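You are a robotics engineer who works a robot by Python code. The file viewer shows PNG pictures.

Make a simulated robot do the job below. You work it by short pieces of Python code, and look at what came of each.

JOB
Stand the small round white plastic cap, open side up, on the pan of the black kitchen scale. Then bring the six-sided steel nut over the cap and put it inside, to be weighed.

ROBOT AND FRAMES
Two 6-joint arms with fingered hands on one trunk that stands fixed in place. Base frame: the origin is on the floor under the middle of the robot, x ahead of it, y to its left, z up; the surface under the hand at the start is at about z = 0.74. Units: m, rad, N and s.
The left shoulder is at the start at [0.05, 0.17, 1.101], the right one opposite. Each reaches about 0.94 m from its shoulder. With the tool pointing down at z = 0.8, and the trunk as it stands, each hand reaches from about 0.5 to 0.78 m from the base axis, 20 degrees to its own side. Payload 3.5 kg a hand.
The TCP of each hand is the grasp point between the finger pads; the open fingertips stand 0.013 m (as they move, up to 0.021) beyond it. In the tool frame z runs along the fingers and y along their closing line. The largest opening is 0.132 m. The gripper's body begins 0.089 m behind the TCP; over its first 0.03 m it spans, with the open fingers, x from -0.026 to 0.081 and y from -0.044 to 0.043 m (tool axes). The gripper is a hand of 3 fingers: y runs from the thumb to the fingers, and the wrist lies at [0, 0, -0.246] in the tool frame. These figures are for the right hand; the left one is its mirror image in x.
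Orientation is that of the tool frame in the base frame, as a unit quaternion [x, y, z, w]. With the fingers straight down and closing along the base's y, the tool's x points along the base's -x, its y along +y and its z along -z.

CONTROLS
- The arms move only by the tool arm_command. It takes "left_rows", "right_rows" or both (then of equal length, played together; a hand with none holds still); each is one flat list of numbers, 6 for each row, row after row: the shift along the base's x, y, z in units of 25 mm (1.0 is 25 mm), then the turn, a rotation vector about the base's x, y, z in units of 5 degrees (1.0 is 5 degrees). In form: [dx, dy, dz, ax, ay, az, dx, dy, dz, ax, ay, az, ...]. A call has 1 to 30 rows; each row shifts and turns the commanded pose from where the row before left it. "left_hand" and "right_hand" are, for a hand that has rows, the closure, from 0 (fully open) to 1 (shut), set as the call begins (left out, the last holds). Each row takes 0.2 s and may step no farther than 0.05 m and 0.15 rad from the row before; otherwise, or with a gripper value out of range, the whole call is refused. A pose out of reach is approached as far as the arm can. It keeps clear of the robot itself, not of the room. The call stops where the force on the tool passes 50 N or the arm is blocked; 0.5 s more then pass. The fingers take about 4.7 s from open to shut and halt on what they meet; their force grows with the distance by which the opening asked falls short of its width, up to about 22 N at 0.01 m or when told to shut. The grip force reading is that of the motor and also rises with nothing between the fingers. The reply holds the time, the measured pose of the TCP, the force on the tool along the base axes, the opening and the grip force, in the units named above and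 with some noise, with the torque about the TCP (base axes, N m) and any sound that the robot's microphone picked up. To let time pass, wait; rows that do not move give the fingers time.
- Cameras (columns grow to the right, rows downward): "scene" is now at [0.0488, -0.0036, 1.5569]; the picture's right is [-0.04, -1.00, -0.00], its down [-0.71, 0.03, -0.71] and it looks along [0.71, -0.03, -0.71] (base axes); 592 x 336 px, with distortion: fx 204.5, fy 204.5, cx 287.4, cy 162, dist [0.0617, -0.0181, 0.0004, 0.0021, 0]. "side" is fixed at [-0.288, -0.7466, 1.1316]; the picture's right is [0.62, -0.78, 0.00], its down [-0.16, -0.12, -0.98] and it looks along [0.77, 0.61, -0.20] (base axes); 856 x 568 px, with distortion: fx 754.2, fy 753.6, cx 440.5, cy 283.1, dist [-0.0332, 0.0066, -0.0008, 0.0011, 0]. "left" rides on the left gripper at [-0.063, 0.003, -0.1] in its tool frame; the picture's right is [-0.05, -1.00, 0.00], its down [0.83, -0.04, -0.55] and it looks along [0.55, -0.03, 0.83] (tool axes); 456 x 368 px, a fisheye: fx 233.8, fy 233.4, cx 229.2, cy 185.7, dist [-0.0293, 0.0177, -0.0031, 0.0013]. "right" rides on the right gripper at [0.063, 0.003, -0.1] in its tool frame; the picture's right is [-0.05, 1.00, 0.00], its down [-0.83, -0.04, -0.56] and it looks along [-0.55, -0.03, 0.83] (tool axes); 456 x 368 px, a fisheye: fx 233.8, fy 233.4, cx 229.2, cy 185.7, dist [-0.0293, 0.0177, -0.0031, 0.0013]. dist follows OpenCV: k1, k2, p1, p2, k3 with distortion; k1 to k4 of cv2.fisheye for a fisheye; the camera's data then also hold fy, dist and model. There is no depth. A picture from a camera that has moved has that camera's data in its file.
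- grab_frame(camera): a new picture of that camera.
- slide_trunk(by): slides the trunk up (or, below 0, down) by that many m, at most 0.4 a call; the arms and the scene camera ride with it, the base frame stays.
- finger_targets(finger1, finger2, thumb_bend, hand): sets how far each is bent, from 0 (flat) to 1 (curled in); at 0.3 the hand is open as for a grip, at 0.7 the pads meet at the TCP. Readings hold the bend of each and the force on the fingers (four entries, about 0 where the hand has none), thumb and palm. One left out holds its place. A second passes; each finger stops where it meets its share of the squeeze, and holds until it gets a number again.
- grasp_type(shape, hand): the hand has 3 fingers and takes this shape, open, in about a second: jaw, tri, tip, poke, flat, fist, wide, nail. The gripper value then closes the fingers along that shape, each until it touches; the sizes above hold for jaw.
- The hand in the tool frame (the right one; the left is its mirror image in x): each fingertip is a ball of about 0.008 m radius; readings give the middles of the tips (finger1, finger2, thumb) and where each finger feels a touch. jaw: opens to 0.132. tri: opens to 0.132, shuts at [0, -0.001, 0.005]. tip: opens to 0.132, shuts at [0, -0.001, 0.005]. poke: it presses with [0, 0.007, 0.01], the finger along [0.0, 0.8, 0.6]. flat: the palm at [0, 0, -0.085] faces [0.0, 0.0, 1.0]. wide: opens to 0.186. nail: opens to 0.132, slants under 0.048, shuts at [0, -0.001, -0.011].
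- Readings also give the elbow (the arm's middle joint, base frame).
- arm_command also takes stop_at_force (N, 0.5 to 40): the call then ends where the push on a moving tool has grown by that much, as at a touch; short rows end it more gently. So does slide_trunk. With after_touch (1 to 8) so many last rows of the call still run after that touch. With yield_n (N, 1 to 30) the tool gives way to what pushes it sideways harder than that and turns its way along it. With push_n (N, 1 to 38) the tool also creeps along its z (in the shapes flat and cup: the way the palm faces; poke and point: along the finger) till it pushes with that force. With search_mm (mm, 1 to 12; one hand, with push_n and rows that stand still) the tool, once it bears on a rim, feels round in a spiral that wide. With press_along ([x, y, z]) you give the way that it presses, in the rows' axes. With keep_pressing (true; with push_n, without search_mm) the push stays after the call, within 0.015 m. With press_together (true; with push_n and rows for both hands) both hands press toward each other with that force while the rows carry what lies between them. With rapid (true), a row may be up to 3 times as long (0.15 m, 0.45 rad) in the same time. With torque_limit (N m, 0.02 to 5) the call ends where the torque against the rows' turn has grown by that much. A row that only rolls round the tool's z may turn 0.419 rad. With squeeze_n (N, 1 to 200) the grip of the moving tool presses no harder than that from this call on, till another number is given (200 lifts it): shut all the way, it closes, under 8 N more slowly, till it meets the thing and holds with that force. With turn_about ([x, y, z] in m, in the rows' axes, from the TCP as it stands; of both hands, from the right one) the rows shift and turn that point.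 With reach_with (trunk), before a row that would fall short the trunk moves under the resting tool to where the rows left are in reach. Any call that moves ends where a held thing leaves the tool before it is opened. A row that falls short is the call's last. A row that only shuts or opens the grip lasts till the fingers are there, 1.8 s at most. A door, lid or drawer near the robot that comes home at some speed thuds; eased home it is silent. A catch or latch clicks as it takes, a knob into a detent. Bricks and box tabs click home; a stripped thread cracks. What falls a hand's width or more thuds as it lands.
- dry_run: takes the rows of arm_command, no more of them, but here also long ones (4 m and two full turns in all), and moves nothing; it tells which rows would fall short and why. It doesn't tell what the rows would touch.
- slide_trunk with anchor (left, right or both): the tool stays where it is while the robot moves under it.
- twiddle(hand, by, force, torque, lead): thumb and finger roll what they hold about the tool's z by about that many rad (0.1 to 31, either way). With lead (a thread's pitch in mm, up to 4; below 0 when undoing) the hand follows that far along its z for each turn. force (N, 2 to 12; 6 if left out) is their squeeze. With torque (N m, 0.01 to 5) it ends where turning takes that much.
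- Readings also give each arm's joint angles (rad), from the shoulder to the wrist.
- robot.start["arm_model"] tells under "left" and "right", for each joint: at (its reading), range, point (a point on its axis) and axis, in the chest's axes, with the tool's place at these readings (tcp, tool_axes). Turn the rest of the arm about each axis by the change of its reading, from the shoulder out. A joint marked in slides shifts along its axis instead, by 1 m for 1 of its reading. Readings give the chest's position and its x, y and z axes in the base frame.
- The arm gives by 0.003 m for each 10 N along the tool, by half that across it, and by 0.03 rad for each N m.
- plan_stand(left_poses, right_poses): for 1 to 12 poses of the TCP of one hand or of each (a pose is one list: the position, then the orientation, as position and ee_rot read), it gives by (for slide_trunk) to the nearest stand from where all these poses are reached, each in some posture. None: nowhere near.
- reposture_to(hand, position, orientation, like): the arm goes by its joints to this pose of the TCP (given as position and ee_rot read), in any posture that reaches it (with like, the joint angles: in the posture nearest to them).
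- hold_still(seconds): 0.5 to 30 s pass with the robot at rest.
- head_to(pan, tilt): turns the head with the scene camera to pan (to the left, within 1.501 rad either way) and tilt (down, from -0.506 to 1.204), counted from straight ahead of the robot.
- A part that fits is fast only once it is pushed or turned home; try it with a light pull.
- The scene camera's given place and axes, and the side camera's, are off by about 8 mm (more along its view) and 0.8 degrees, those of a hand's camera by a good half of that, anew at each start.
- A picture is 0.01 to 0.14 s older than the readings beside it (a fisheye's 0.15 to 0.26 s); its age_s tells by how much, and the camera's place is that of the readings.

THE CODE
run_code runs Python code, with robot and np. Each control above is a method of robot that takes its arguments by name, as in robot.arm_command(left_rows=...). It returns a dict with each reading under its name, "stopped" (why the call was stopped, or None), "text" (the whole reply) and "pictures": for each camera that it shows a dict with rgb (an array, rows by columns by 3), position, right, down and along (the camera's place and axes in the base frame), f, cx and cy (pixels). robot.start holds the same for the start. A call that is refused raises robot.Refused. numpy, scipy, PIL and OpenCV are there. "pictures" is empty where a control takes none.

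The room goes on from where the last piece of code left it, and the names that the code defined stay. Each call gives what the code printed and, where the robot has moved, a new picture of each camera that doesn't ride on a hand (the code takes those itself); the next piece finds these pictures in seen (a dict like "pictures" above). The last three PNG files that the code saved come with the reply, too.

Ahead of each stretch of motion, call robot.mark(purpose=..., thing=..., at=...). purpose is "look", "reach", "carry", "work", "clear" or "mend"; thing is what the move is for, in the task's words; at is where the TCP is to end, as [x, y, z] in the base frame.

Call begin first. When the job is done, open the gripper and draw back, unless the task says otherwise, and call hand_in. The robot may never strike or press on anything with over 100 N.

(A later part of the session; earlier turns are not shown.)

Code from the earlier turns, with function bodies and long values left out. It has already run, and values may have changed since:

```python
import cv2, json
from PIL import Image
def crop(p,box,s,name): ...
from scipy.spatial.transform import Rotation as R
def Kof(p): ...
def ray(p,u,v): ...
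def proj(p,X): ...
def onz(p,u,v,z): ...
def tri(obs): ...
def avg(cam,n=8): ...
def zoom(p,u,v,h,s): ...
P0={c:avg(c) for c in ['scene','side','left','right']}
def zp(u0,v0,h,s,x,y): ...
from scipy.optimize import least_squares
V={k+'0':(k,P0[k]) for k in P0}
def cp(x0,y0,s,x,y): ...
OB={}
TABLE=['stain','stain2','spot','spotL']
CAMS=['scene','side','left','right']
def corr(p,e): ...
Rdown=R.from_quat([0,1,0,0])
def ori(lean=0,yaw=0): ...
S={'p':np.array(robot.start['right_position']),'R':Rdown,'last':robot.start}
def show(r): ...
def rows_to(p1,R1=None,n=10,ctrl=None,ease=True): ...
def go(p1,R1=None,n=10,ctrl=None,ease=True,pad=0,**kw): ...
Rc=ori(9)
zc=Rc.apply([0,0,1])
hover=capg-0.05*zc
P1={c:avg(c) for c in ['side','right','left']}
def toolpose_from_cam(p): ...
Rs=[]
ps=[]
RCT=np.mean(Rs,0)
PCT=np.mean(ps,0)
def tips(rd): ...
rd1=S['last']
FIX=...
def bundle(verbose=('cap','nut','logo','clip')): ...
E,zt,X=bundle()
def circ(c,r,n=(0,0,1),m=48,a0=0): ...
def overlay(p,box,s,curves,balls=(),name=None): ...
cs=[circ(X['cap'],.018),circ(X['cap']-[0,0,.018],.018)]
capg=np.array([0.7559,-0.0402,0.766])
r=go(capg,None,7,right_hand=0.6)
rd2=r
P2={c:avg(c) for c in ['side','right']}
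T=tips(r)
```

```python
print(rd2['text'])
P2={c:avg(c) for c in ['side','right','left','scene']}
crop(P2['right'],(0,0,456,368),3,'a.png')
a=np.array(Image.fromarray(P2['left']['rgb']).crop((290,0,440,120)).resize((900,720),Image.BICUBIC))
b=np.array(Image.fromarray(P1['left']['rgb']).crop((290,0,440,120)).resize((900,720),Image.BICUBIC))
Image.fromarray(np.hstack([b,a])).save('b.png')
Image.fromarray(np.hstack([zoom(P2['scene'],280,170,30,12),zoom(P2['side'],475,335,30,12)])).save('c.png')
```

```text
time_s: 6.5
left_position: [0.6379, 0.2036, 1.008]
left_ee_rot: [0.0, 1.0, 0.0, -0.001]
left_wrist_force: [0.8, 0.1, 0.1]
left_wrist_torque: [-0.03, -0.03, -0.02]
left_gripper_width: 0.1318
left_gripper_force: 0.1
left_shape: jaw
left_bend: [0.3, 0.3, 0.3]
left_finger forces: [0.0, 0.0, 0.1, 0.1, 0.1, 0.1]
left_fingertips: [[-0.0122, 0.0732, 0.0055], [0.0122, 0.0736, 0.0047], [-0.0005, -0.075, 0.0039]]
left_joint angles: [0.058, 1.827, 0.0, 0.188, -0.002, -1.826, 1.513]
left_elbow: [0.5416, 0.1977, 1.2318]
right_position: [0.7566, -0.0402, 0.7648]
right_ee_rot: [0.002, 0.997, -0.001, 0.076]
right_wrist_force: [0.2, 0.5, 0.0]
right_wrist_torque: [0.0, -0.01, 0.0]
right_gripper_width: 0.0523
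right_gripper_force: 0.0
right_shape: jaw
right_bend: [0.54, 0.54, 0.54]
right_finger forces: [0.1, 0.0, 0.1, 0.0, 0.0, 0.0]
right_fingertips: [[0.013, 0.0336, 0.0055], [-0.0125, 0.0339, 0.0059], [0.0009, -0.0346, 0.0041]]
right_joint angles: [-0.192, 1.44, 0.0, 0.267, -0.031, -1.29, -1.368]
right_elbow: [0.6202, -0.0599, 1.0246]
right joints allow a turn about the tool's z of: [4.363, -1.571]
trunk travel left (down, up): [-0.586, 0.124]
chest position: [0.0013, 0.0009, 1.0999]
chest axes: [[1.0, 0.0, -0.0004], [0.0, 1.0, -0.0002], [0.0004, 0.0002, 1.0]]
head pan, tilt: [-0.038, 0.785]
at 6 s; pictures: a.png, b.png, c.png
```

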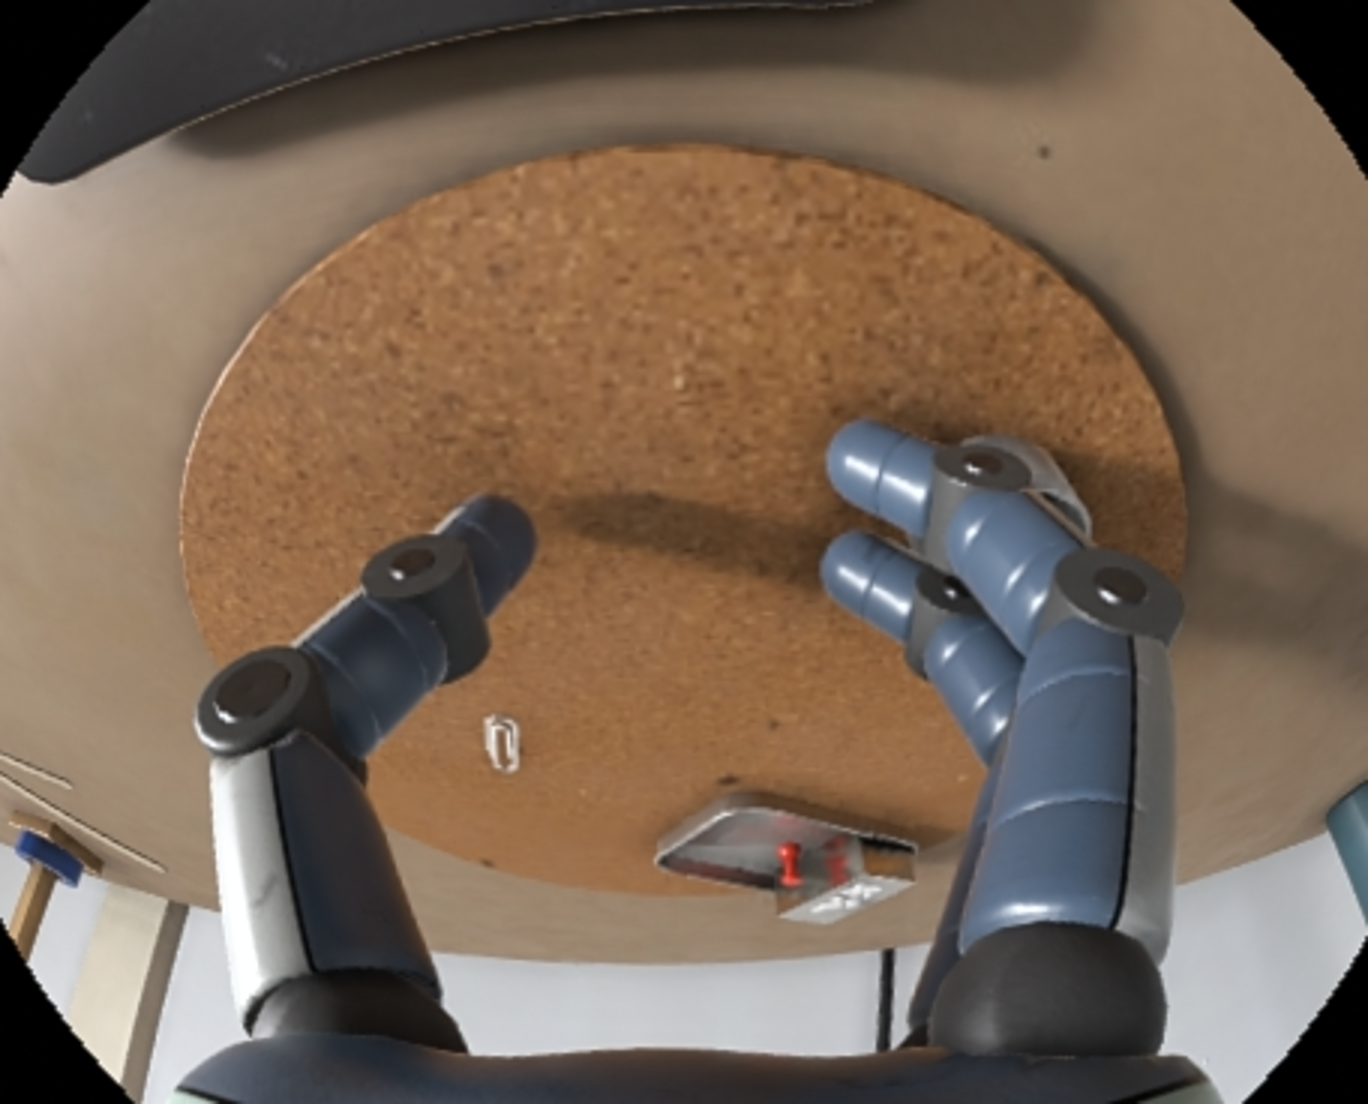

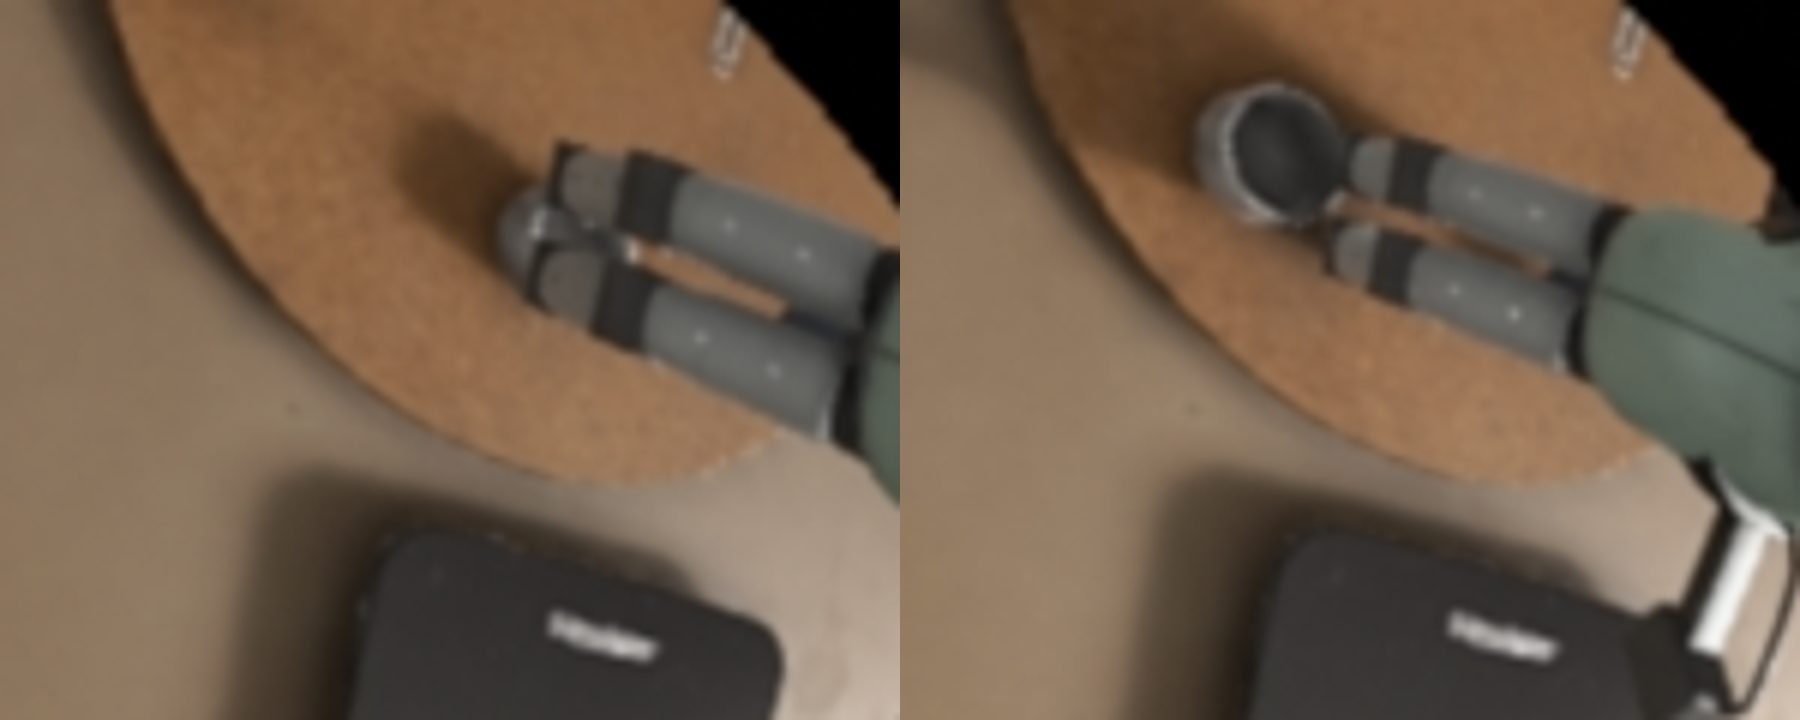

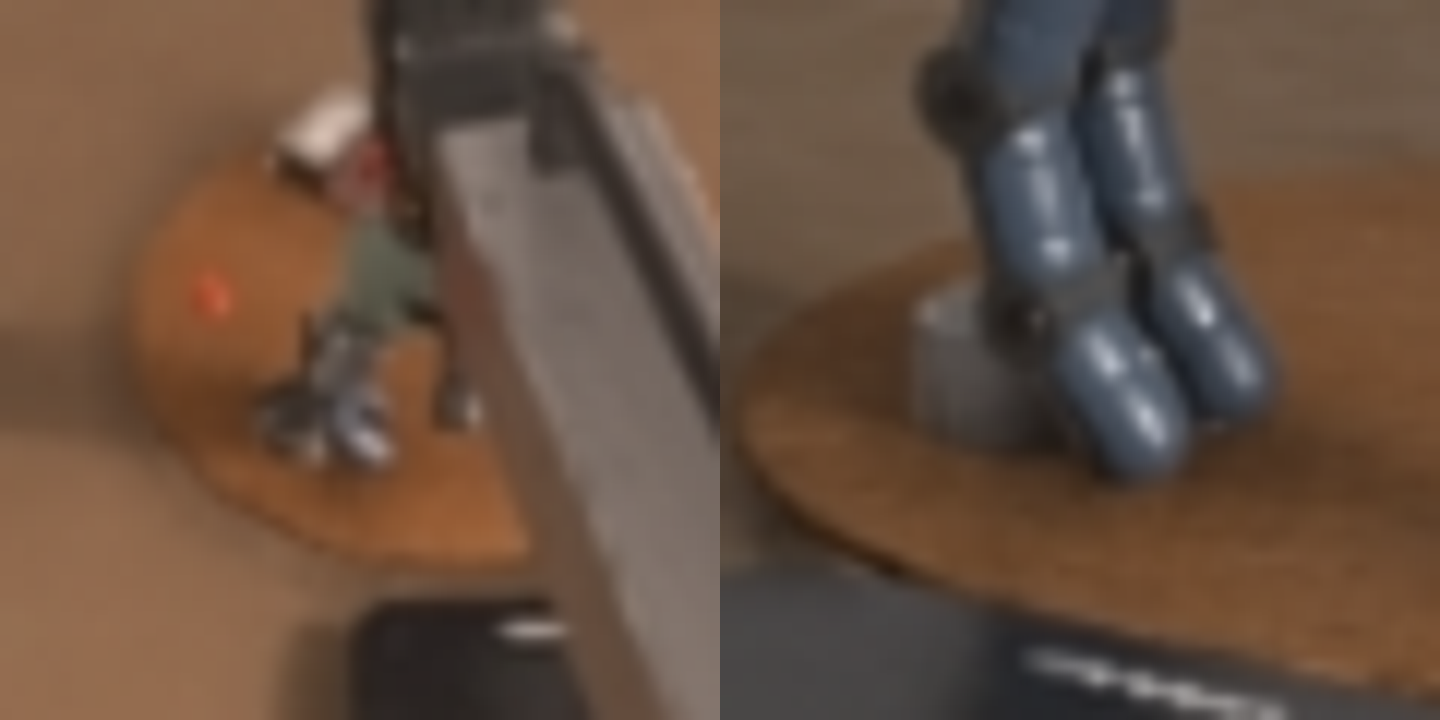

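```python
cL=corr(P2['left'],E['left'])
cap2=onz(cL,*cp(290,0,6,1287-900,153),X['cap'][2]);print(cap2)
cs2=[circ(cap2,.018),circ(cap2-[0,0,.018],.018)]
a=overlay(cL,(325,0,385,60),10,cs2)
b=overlay(corr(P2['side'],E['side']),(445,305,505,365),10,cs2)
c=overlay(corr(P2['right'],E['right']),(280,120,380,220),6,cs2)
Image.fromarray(np.hstack([a,b,c])).save('a.png')
pin=tri([(corr(P0['scene'],E['scene']),*cp(220,120,6,286,268)),(corr(P0['side'],E['side']),*cp(340,280,4,555,177))]);print('pin',pin)
for lean,yaw in((9,0),(10,0),(11,0),(12,0),(10,15),(11,15)):
    d=(np.array([cap2[0]-.001,cap2[1],0.765])-S['p'])/.025
    rv=(ori(lean,yaw)*S['R'].inv()).as_rotvec()/np.radians(5)
    print(lean,yaw,robot.dry_run(right_rows=[*d,*rv])['text'])
```

```text
[0.7660095  0.02562161 0.76893604]
pin (array([0.84346785, 0.0670746 , 0.75825861]), [np.float64(0.00039057228658811885), np.float64(0.0003905722865879173)])
9 0 right hand would fall short: row 1 (row 1: joint 3 at its end (1 is at the shoulder); short by 0.032 m and 0.0 rad; no clear posture reaches the last pose from here; it does with the tool turned by [0.367, -0.367, 0.052] rad about the base axes; with reach_with the robot looks for a place from which the rows are in reach)
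right fingertips at the last pose, as now bent (base frame): [[0.754, 0.06, 0.757], [0.778, 0.06, 0.76], [0.766, -0.009, 0.76]]
10 0 right hand would fall short: row 1 (row 1: joint 3 at its end (1 is at the shoulder); short by 0.023 m and 0.0 rad; no clear posture reaches the last pose from here; it does with the tool turned by [0.367, -0.367, 0.07] rad about the base axes; with reach_with the robot looks for a place from which the rows are in reach)
right fingertips at the last pose, as now bent (base frame): [[0.754, 0.06, 0.756], [0.778, 0.06, 0.761], [0.766, -0.009, 0.76]]
11 0 right hand would fall short: row 1 (row 1: joint 3 at its end (1 is at the shoulder); short by 0.012 m and 0.0 rad; the last pose is in reach with the trunk moved by -0.05 m; with reach_with the robot looks for a place from which the rows are in reach)
right fingertips at the last pose, as now bent (base frame): [[0.755, 0.06, 0.756], [0.778, 0.06, 0.761], [0.766, -0.009, 0.761]]
12 0 every row is in reach
right fingertips at the last pose, as now bent (base frame): [[0.755, 0.06, 0.756], [0.778, 0.06, 0.761], [0.766, -0.009, 0.761]]
10 15 right hand would fall short: row 1 (row 1: joint 3 at its end (1 is at the shoulder); short by 0.021 m and 0.087 rad; no clear posture reaches the last pose from here; it does with the tool turned by [0.07, -0.244, 0.0] rad about the base axes; with reach_with the robot looks for a place from which the rows are in reach)
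right fingertips at the last pose, as now bent (base frame): [[0.746, 0.056, 0.756], [0.769, 0.062, 0.761], [0.775, -0.008, 0.76]]
11 15 right hand would fall short: row 1 (row 1: joint 3 at its end (1 is at the shoulder); short by 0.009 m and 0.035 rad; the last pose is in reach with the trunk moved by -0.05 m; with reach_with the robot looks for a place from which the rows are in reach)
right fingertips at the last pose, as now bent (base frame): [[0.746, 0.056, 0.756], [0.769, 0.062, 0.761], [0.775, -0.008, 0.761]]
at 6 s; pictures: scene, side, a.png
```

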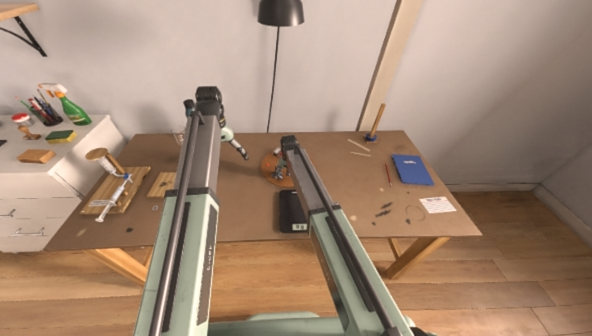

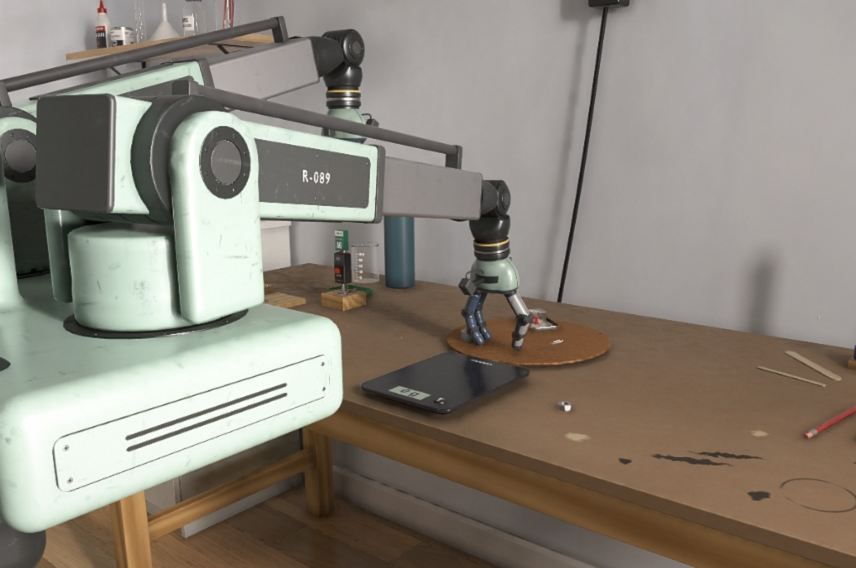

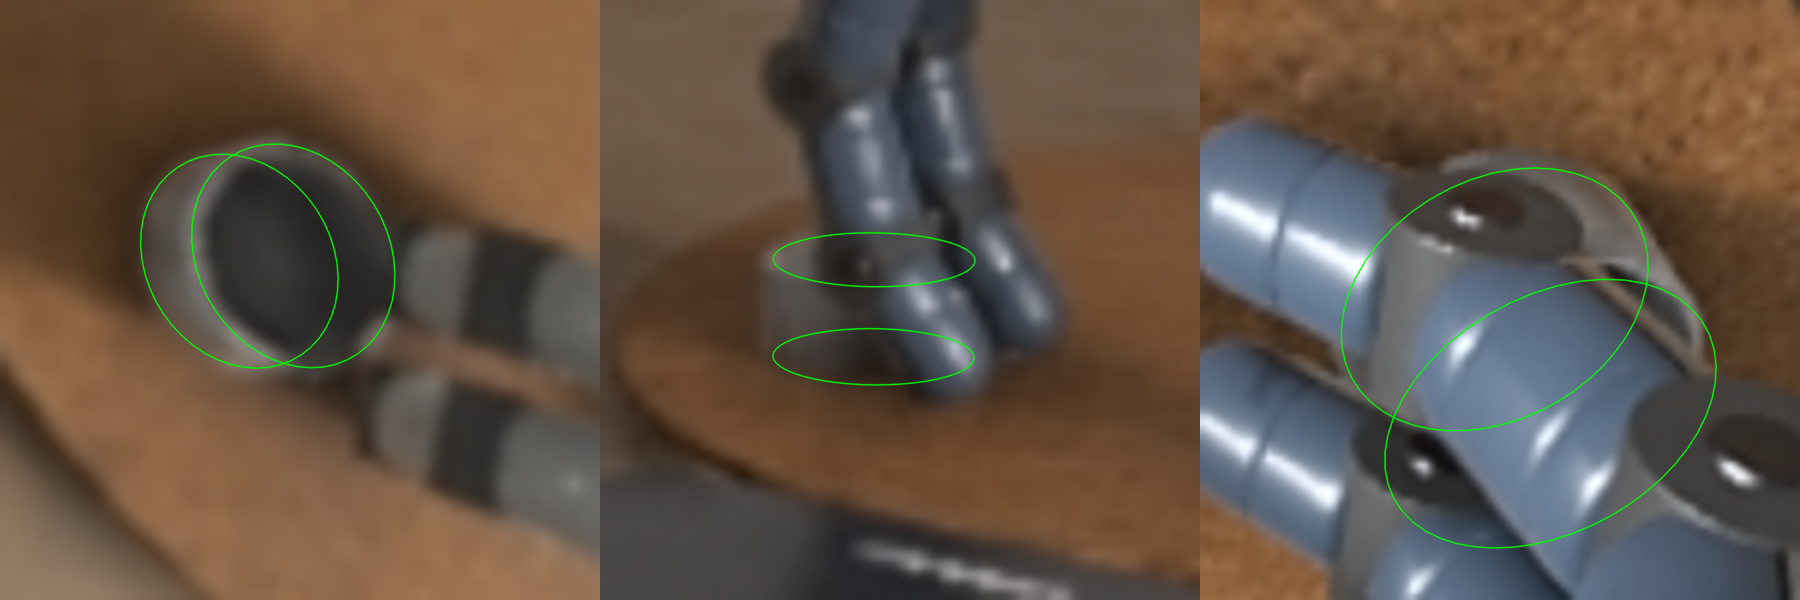

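```python
Rc=ori(13); zc=Rc.apply([0,0,1])
capg=np.array([0.764,0.0252,0.7665])
hover=capg-0.036*zc
robot.mark(purpose='mend',thing='white plastic cap',at=capg.tolist())
r=go(hover,Rc,11,[[0.754,-0.046,0.825],[0.754,-0.02,0.82]])
rd3=r
P3={c:avg(c) for c in ['side','right']}
T=tips(r);print(T)
overlay(corr(P3['right'],E['right']),(130,100,330,230),7,cs2,T,'a.png')
overlay(corr(P3['side'],E['side']),(430,285,530,365),11,cs2,T,'b.png');
```

```text
{'stopped': None, 'time_s': 9.1, 'position': [0.756, 0.0251, 0.8012], 'ee_rot': [0.001, 0.994, 0.001, 0.11], 'wrist_force': [-0.3, 0.9, 1.5], 'wrist_torque': [0.0, 0.0, 0.0], 'gripper_width': 0.0522, 'gripper_force': 0.1, 'shape': 'jaw', 'bend': [0.54, 0.54, 0.54], 'finger forces': [0.1, 0.0, 0.0, 0.1, 0.0, 0.0], 'fingertips': [[0.013, 0.0336, 0.0055], [-0.0125, 0.0339, 0.0059], [0.0009, -0.0346, 0.0041]], 'joint angles': [-0.29, 1.485, 0.0, 0.262, -0.065, -1.272, -1.265], 'elbow': [0.6079, -0.0043, 1.0493], 'chest position': [0.0012, 0.001, 1.0999]}
[[ 0.74457656  0.05873829  0.79306485]
 [ 0.76954749  0.0589827   0.79825071]
 [ 0.75595709 -0.00949063  0.79692605]]
at 9 s; pictures: scene, side, a.png, b.png
```

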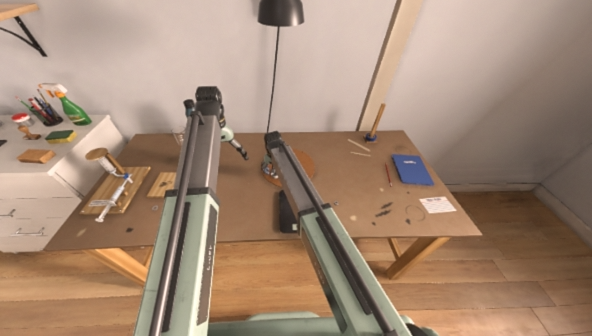

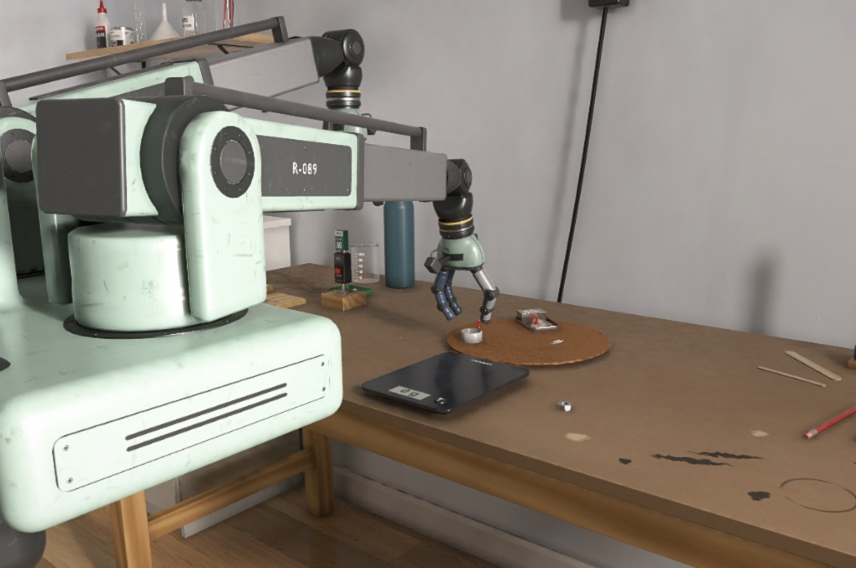

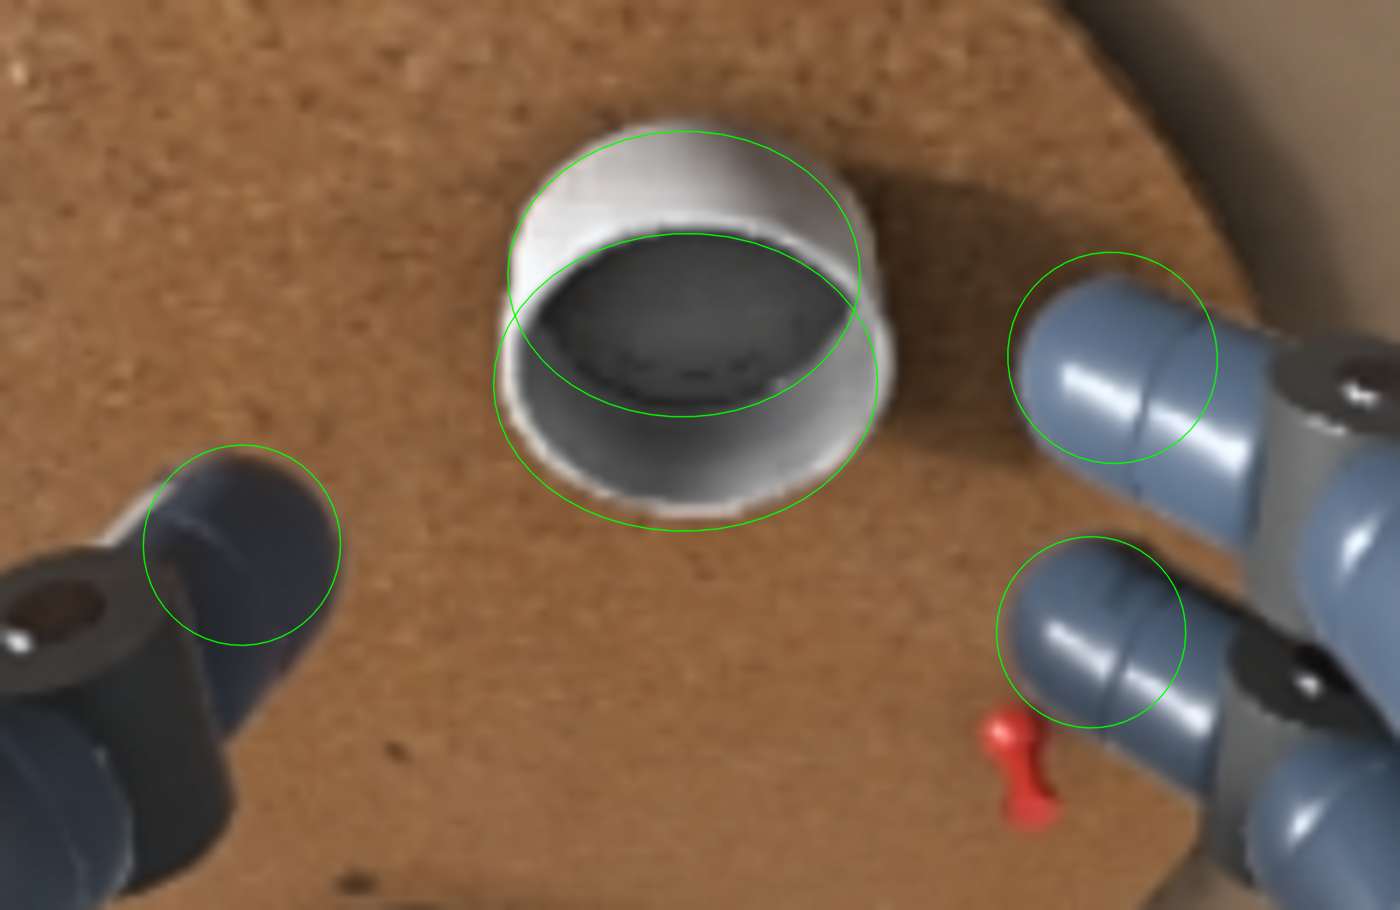

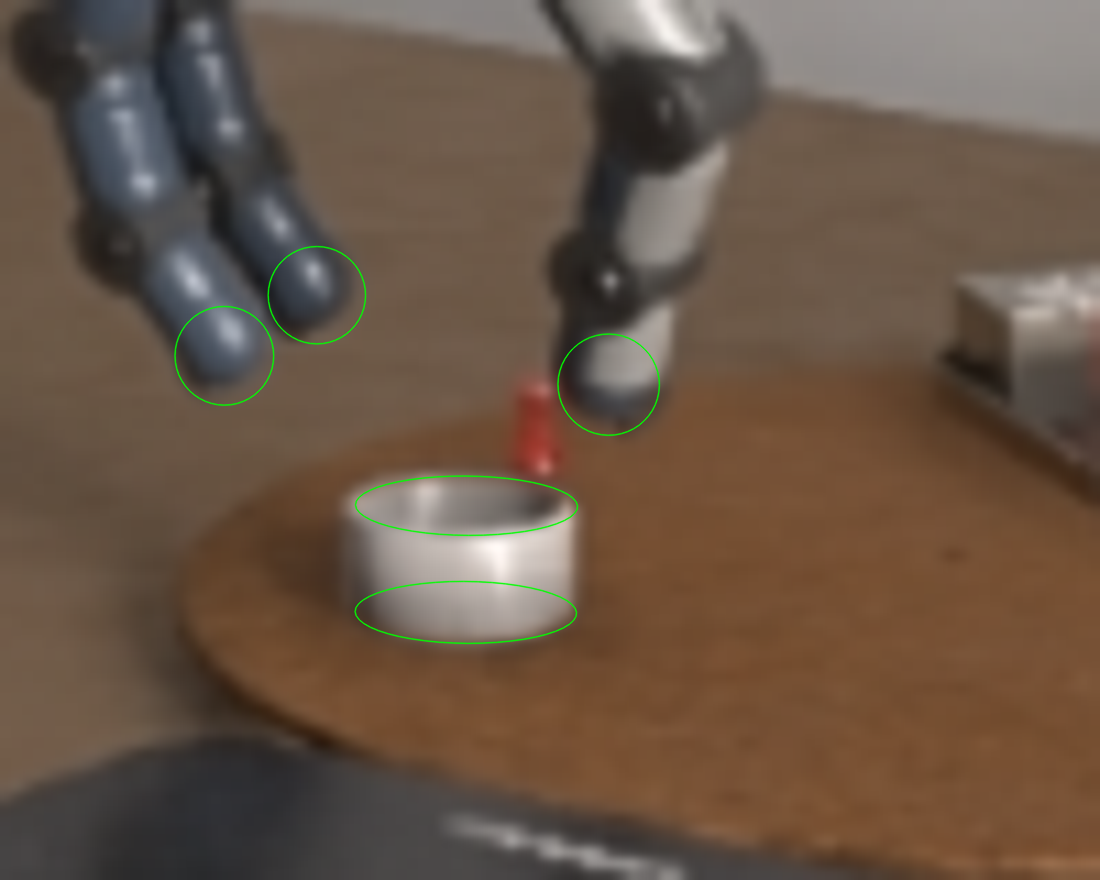

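```python
cap2=onz(corr(P3['right'],E['right']),*cp(130,100,7,697,367),X['cap'][2]);print(cap2)
cs2=[circ(cap2,.0183),circ(cap2-[0,0,.018],.0183)]
capg=np.array([0.7618,0.0256,0.766])
robot.mark(purpose='reach',thing='white plastic cap',at=capg.tolist())
r=go(capg,None,6)
rd4=r
P4={c:avg(c,4) for c in ['side','right']}
T=tips(r);print(T)
overlay(corr(P4['right'],E['right']),(130,110,330,240),7,cs2,T,'a.png')
overlay(corr(P4['side'],E['side']),(430,285,530,365),11,cs2,T,'b.png');
```

```text
[0.76302391 0.02689562 0.76893604]
{'stopped': None, 'time_s': 10.5, 'position': [0.7624, 0.0253, 0.7672], 'ee_rot': [0.001, 0.994, 0.002, 0.11], 'wrist_force': [-0.2, 1.1, 0.0], 'wrist_torque': [0.05, 0.01, 0.03], 'gripper_width': 0.0522, 'gripper_force': 0.2, 'shape': 'jaw', 'bend': [0.54, 0.54, 0.54], 'finger forces': [0.7, 0.1, 0.0, 0.0, 0.0, 0.0], 'fingertips': [[0.013, 0.0336, 0.0055], [-0.0125, 0.0339, 0.0059], [0.0009, -0.0346, 0.0041]], 'touch': [[0.0157, 0.0344, 0.0145], None, None], 'joint angles': [-0.288, 1.436, 0.0, 0.272, -0.065, -1.223, -1.264], 'elbow': [0.6127, -0.0034, 1.0214], 'chest position': [0.0012, 0.001, 1.0999]}
[[ 0.75096918  0.05895188  0.7591317 ]
 [ 0.77594004  0.05919147  0.7643181 ]
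 [ 0.7623647  -0.00928207  0.7628573 ]]
at 11 s; pictures: scene, side, a.png, b.png
```

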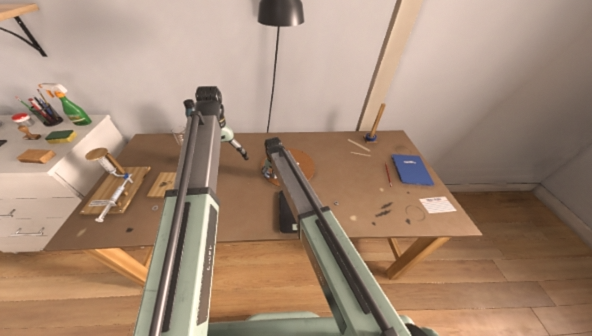

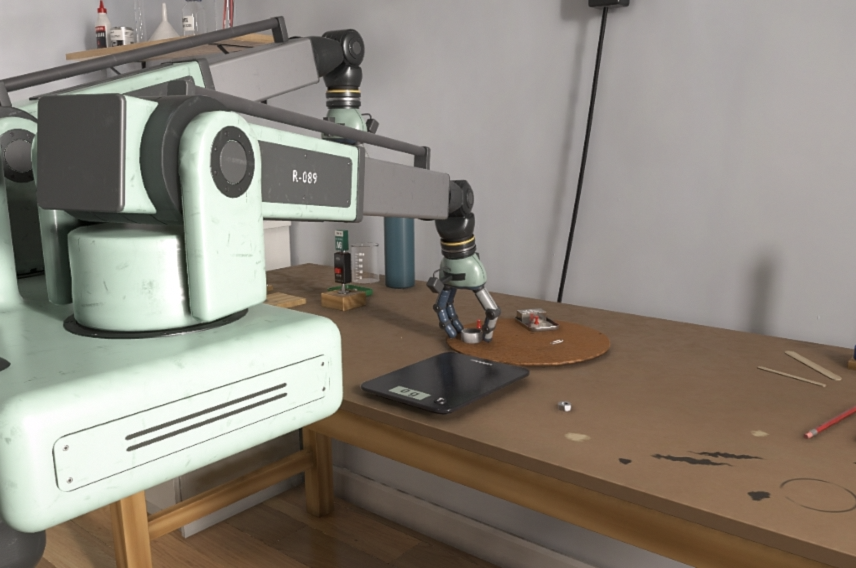

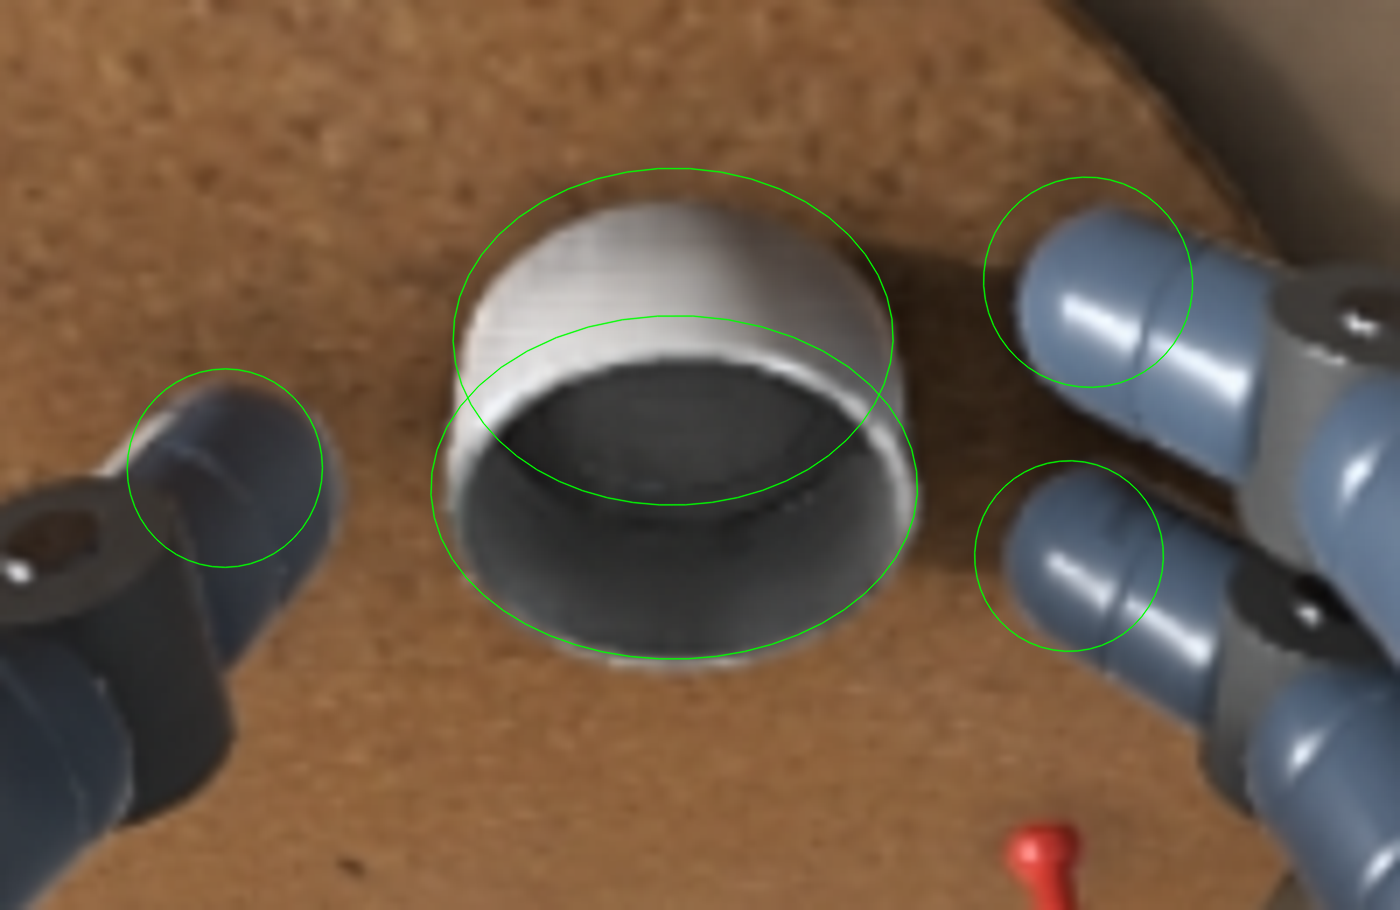

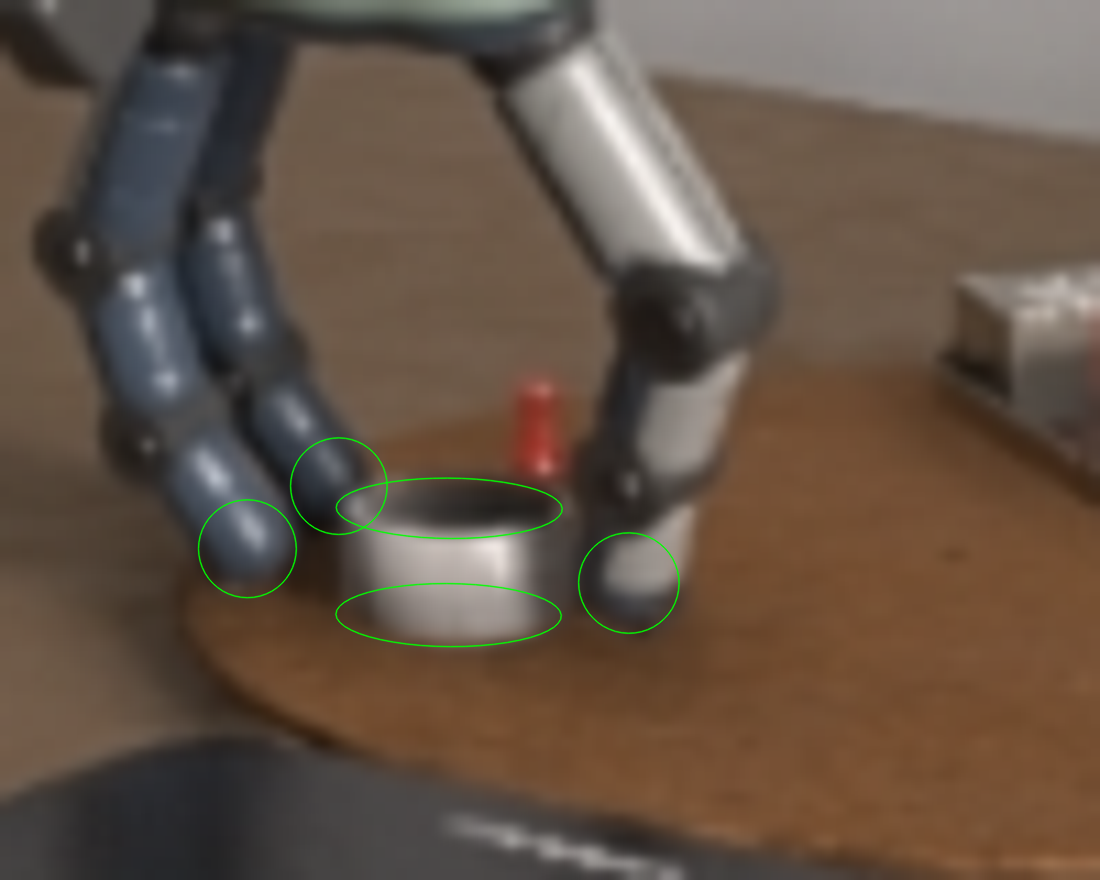

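```python
robot.mark(purpose='reach',thing='white plastic cap',at=(capg+[0,0,.0008]).tolist())
r=go(capg+[0,0,.0008],None,1,pad=6,right_hand=1.0,squeeze_n=6)
rd5=r
P5={c:avg(c,4) for c in ['side','right']}
T=tips(r);print(T)
overlay(corr(P5['right'],E['right']),(130,110,330,240),7,[],T,'a.png')
overlay(corr(P5['side'],E['side']),(430,285,530,365),11,[],T,'b.png');
```

```text
{'stopped': None, 'time_s': 13.3, 'position': [0.7624, 0.0252, 0.7669], 'ee_rot': [0.001, 0.994, 0.002, 0.11], 'wrist_force': [0.1, -1.0, 0.0], 'mean force': [0.09, 0.13, -0.17], 'wrist_torque': [0.02, 0.01, 0.02], 'gripper_width': 0.0312, 'gripper_force': 4.1, 'shape': 'jaw', 'bend': [0.63, 0.61, 0.6], 'finger forces': [1.6, 2.2, 0.0, 0.0, 3.8, 0.0], 'fingertips': [[0.0117, 0.0202, 0.0055], [-0.0119, 0.0232, 0.0054], [0.0002, -0.0247, 0.0045]], 'touch': [[0.008, 0.0157, 0.0069], [-0.0083, 0.0172, 0.0048], [0.0, -0.018, 0.0042]], 'joint angles': [-0.288, 1.436, 0.0, 0.272, -0.065, -1.223, -1.264], 'elbow': [0.6141, -0.0048, 1.0206], 'chest position': [0.0012, 0.001, 1.0999]}
[[7.52216981e-01 4.54488567e-02 7.59059724e-01]
 [7.75228672e-01 4.83911584e-02 7.64329916e-01]
 [7.63150549e-01 5.17632114e-04 7.62361565e-01]]
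at 13 s; pictures: scene, side, a.png, b.png
```

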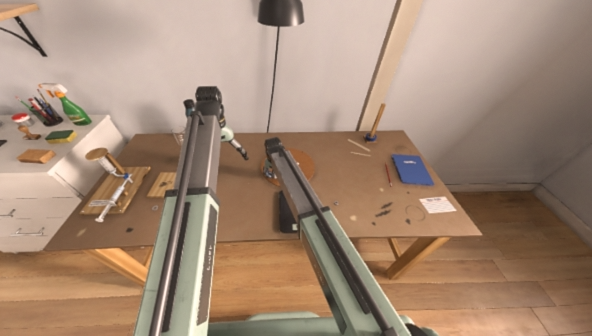

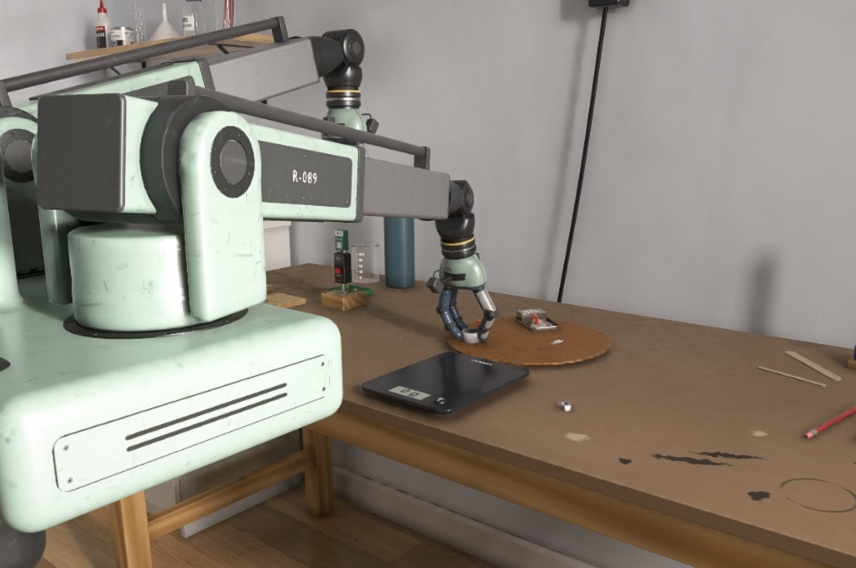

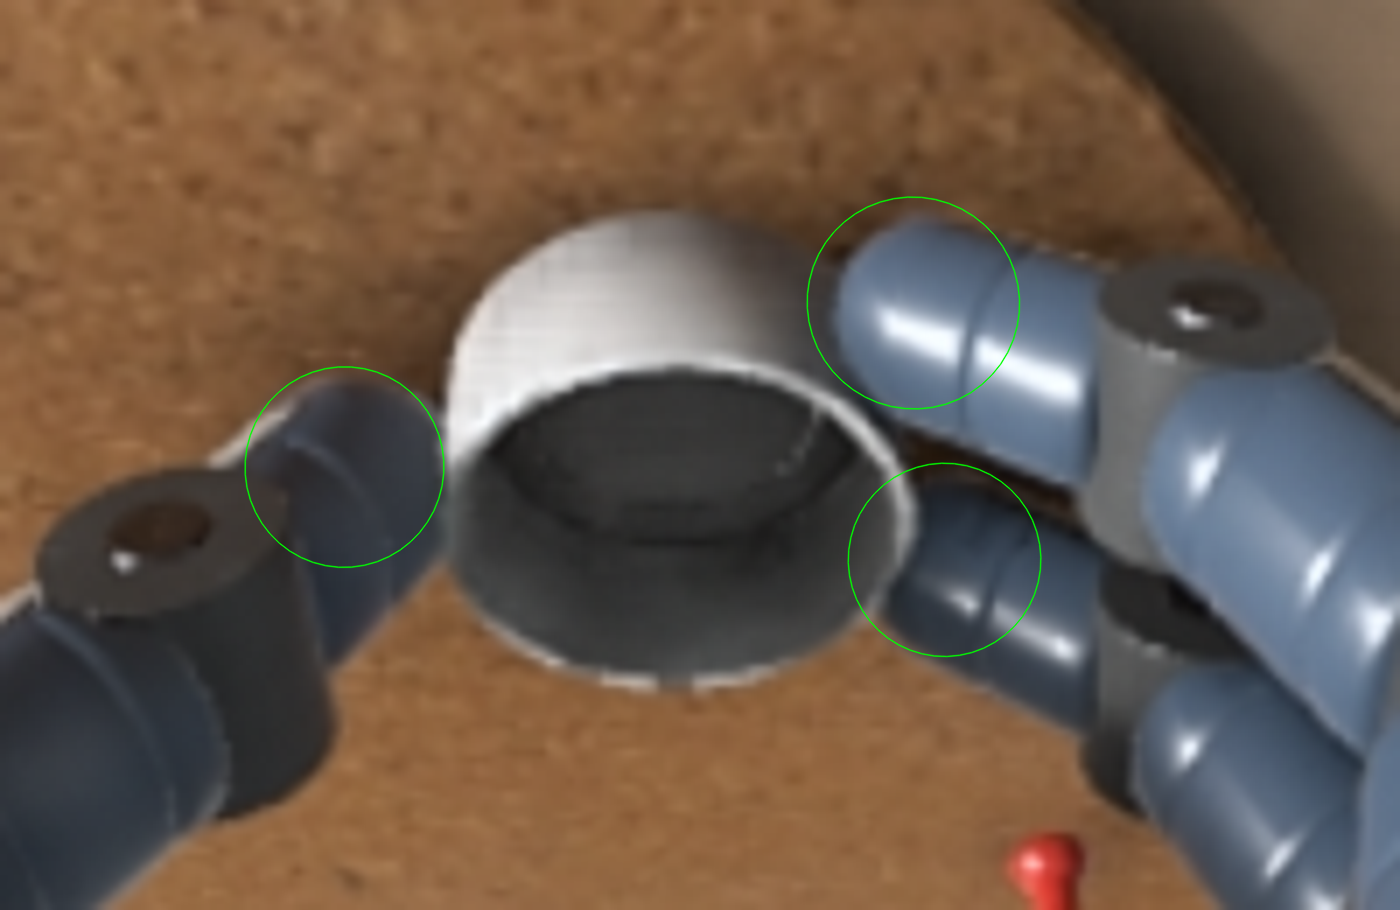

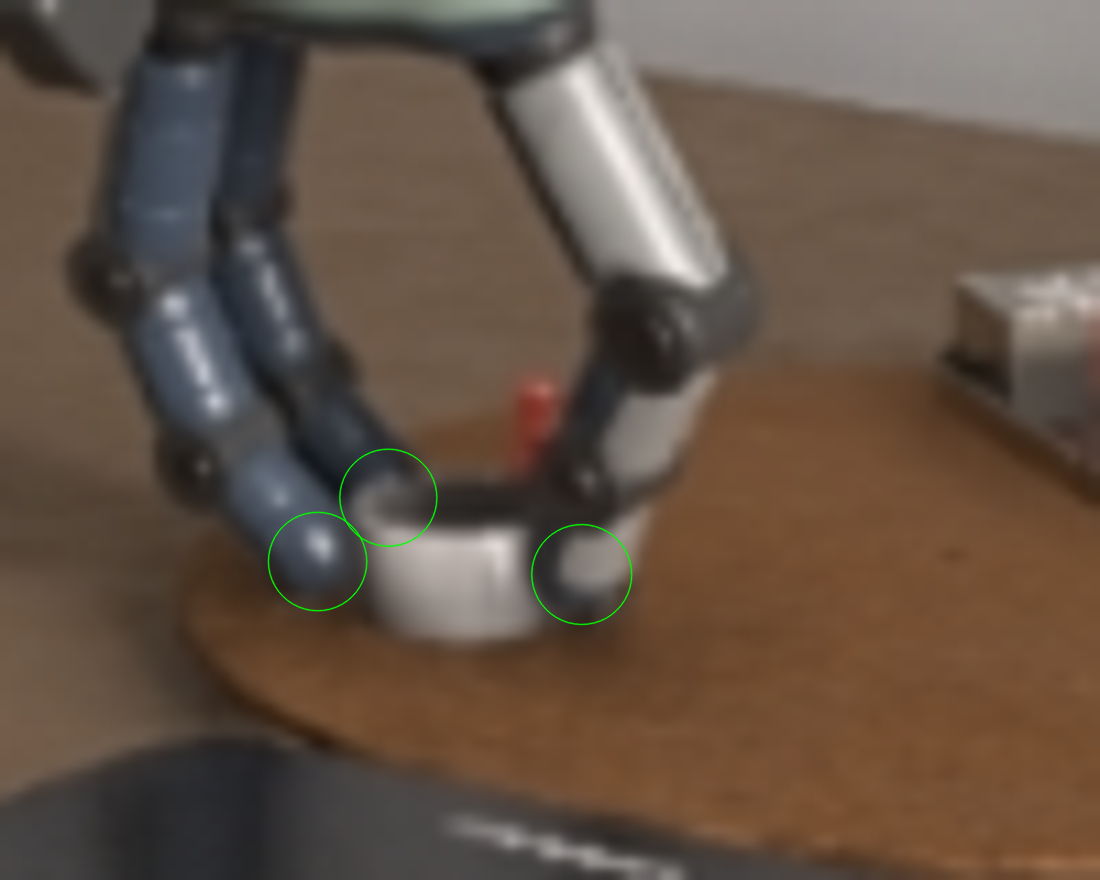

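```python
cR0=corr(P0['right'],E['right']); cL0=corr(P0['left'],E['left'])
zs=X['logo'][2]
print([onz(cR0,*cp(300,70,8,*q),zs).round(3) for q in [(580,148),(265,450),(822,470),(245,972)]])
print({k:X[k].round(4) for k in('dFL','dFR','dNL','dNR','logo')})
place=np.array([0.572,-0.079,0.7764])
robot.mark(purpose='carry',thing='white plastic cap',at=place.tolist())
r=go(place+[0,0,.008],None,18,[S['p']+[-0.003,0,.075],place+[0.005,0.003,.075]])
rd6=r
P6={c:avg(c,4) for c in ['side','right']}
T=tips(r);print(T)
cpos=np.array(r['right_position'])+[0.0028,0.0005,0]
cs3=[circ([cpos[0],cpos[1],zs],.018)]
overlay(corr(P6['right'],E['right']),(130,110,330,240),7,cs3,T,'a.png')
overlay(corr(P6['side'],E['side']),(400,325,500,405),11,cs3,T,'b.png');
```

```text
[array([ 0.451, -0.091,  0.761]), array([ 0.527, -0.164,  0.761]), array([0.523, 0.003, 0.761]), array([ 0.668, -0.145,  0.761])]
{'dFL': array([ 0.4872, -0.0479,  0.7595]), 'dFR': array([ 0.4862, -0.1099,  0.76  ]), 'dNL': array([ 0.4618, -0.0502,  0.7602]), 'dNR': array([ 0.4617, -0.1119,  0.7602]), 'logo': array([ 0.6493, -0.0784,  0.7605])}
{'stopped': None, 'time_s': 17.3, 'position': [0.5719, -0.0799, 0.7851], 'ee_rot': [0.001, 0.994, 0.002, 0.11], 'wrist_force': [-0.5, 0.7, -0.1], 'wrist_torque': [0.01, 0.02, 0.0], 'gripper_width': 0.0312, 'gripper_force': 4.3, 'shape': 'jaw', 'bend': [0.63, 0.61, 0.6], 'finger forces': [1.5, 2.2, 0.1, 0.0, 3.8, 0.0], 'fingertips': [[0.0117, 0.0202, 0.0055], [-0.0119, 0.0232, 0.0054], [0.0002, -0.0247, 0.0045]], 'touch': [[0.008, 0.0154, 0.0055], [-0.0089, 0.0169, 0.0058], [-0.0004, -0.0182, 0.0038]], 'joint angles': [-0.19, 1.414, 0.0, 0.061, -0.042, -1.194, -1.365], 'elbow': [0.4203, -0.0988, 1.0415], 'chest position': [0.001, 0.0009, 1.0999]}
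[[ 0.56171698 -0.05965114  0.77725972]
 [ 0.58472867 -0.05670884  0.78252992]
 [ 0.57265055 -0.10458237  0.78056157]]
at 17 s; pictures: scene, side, a.png, b.png
```

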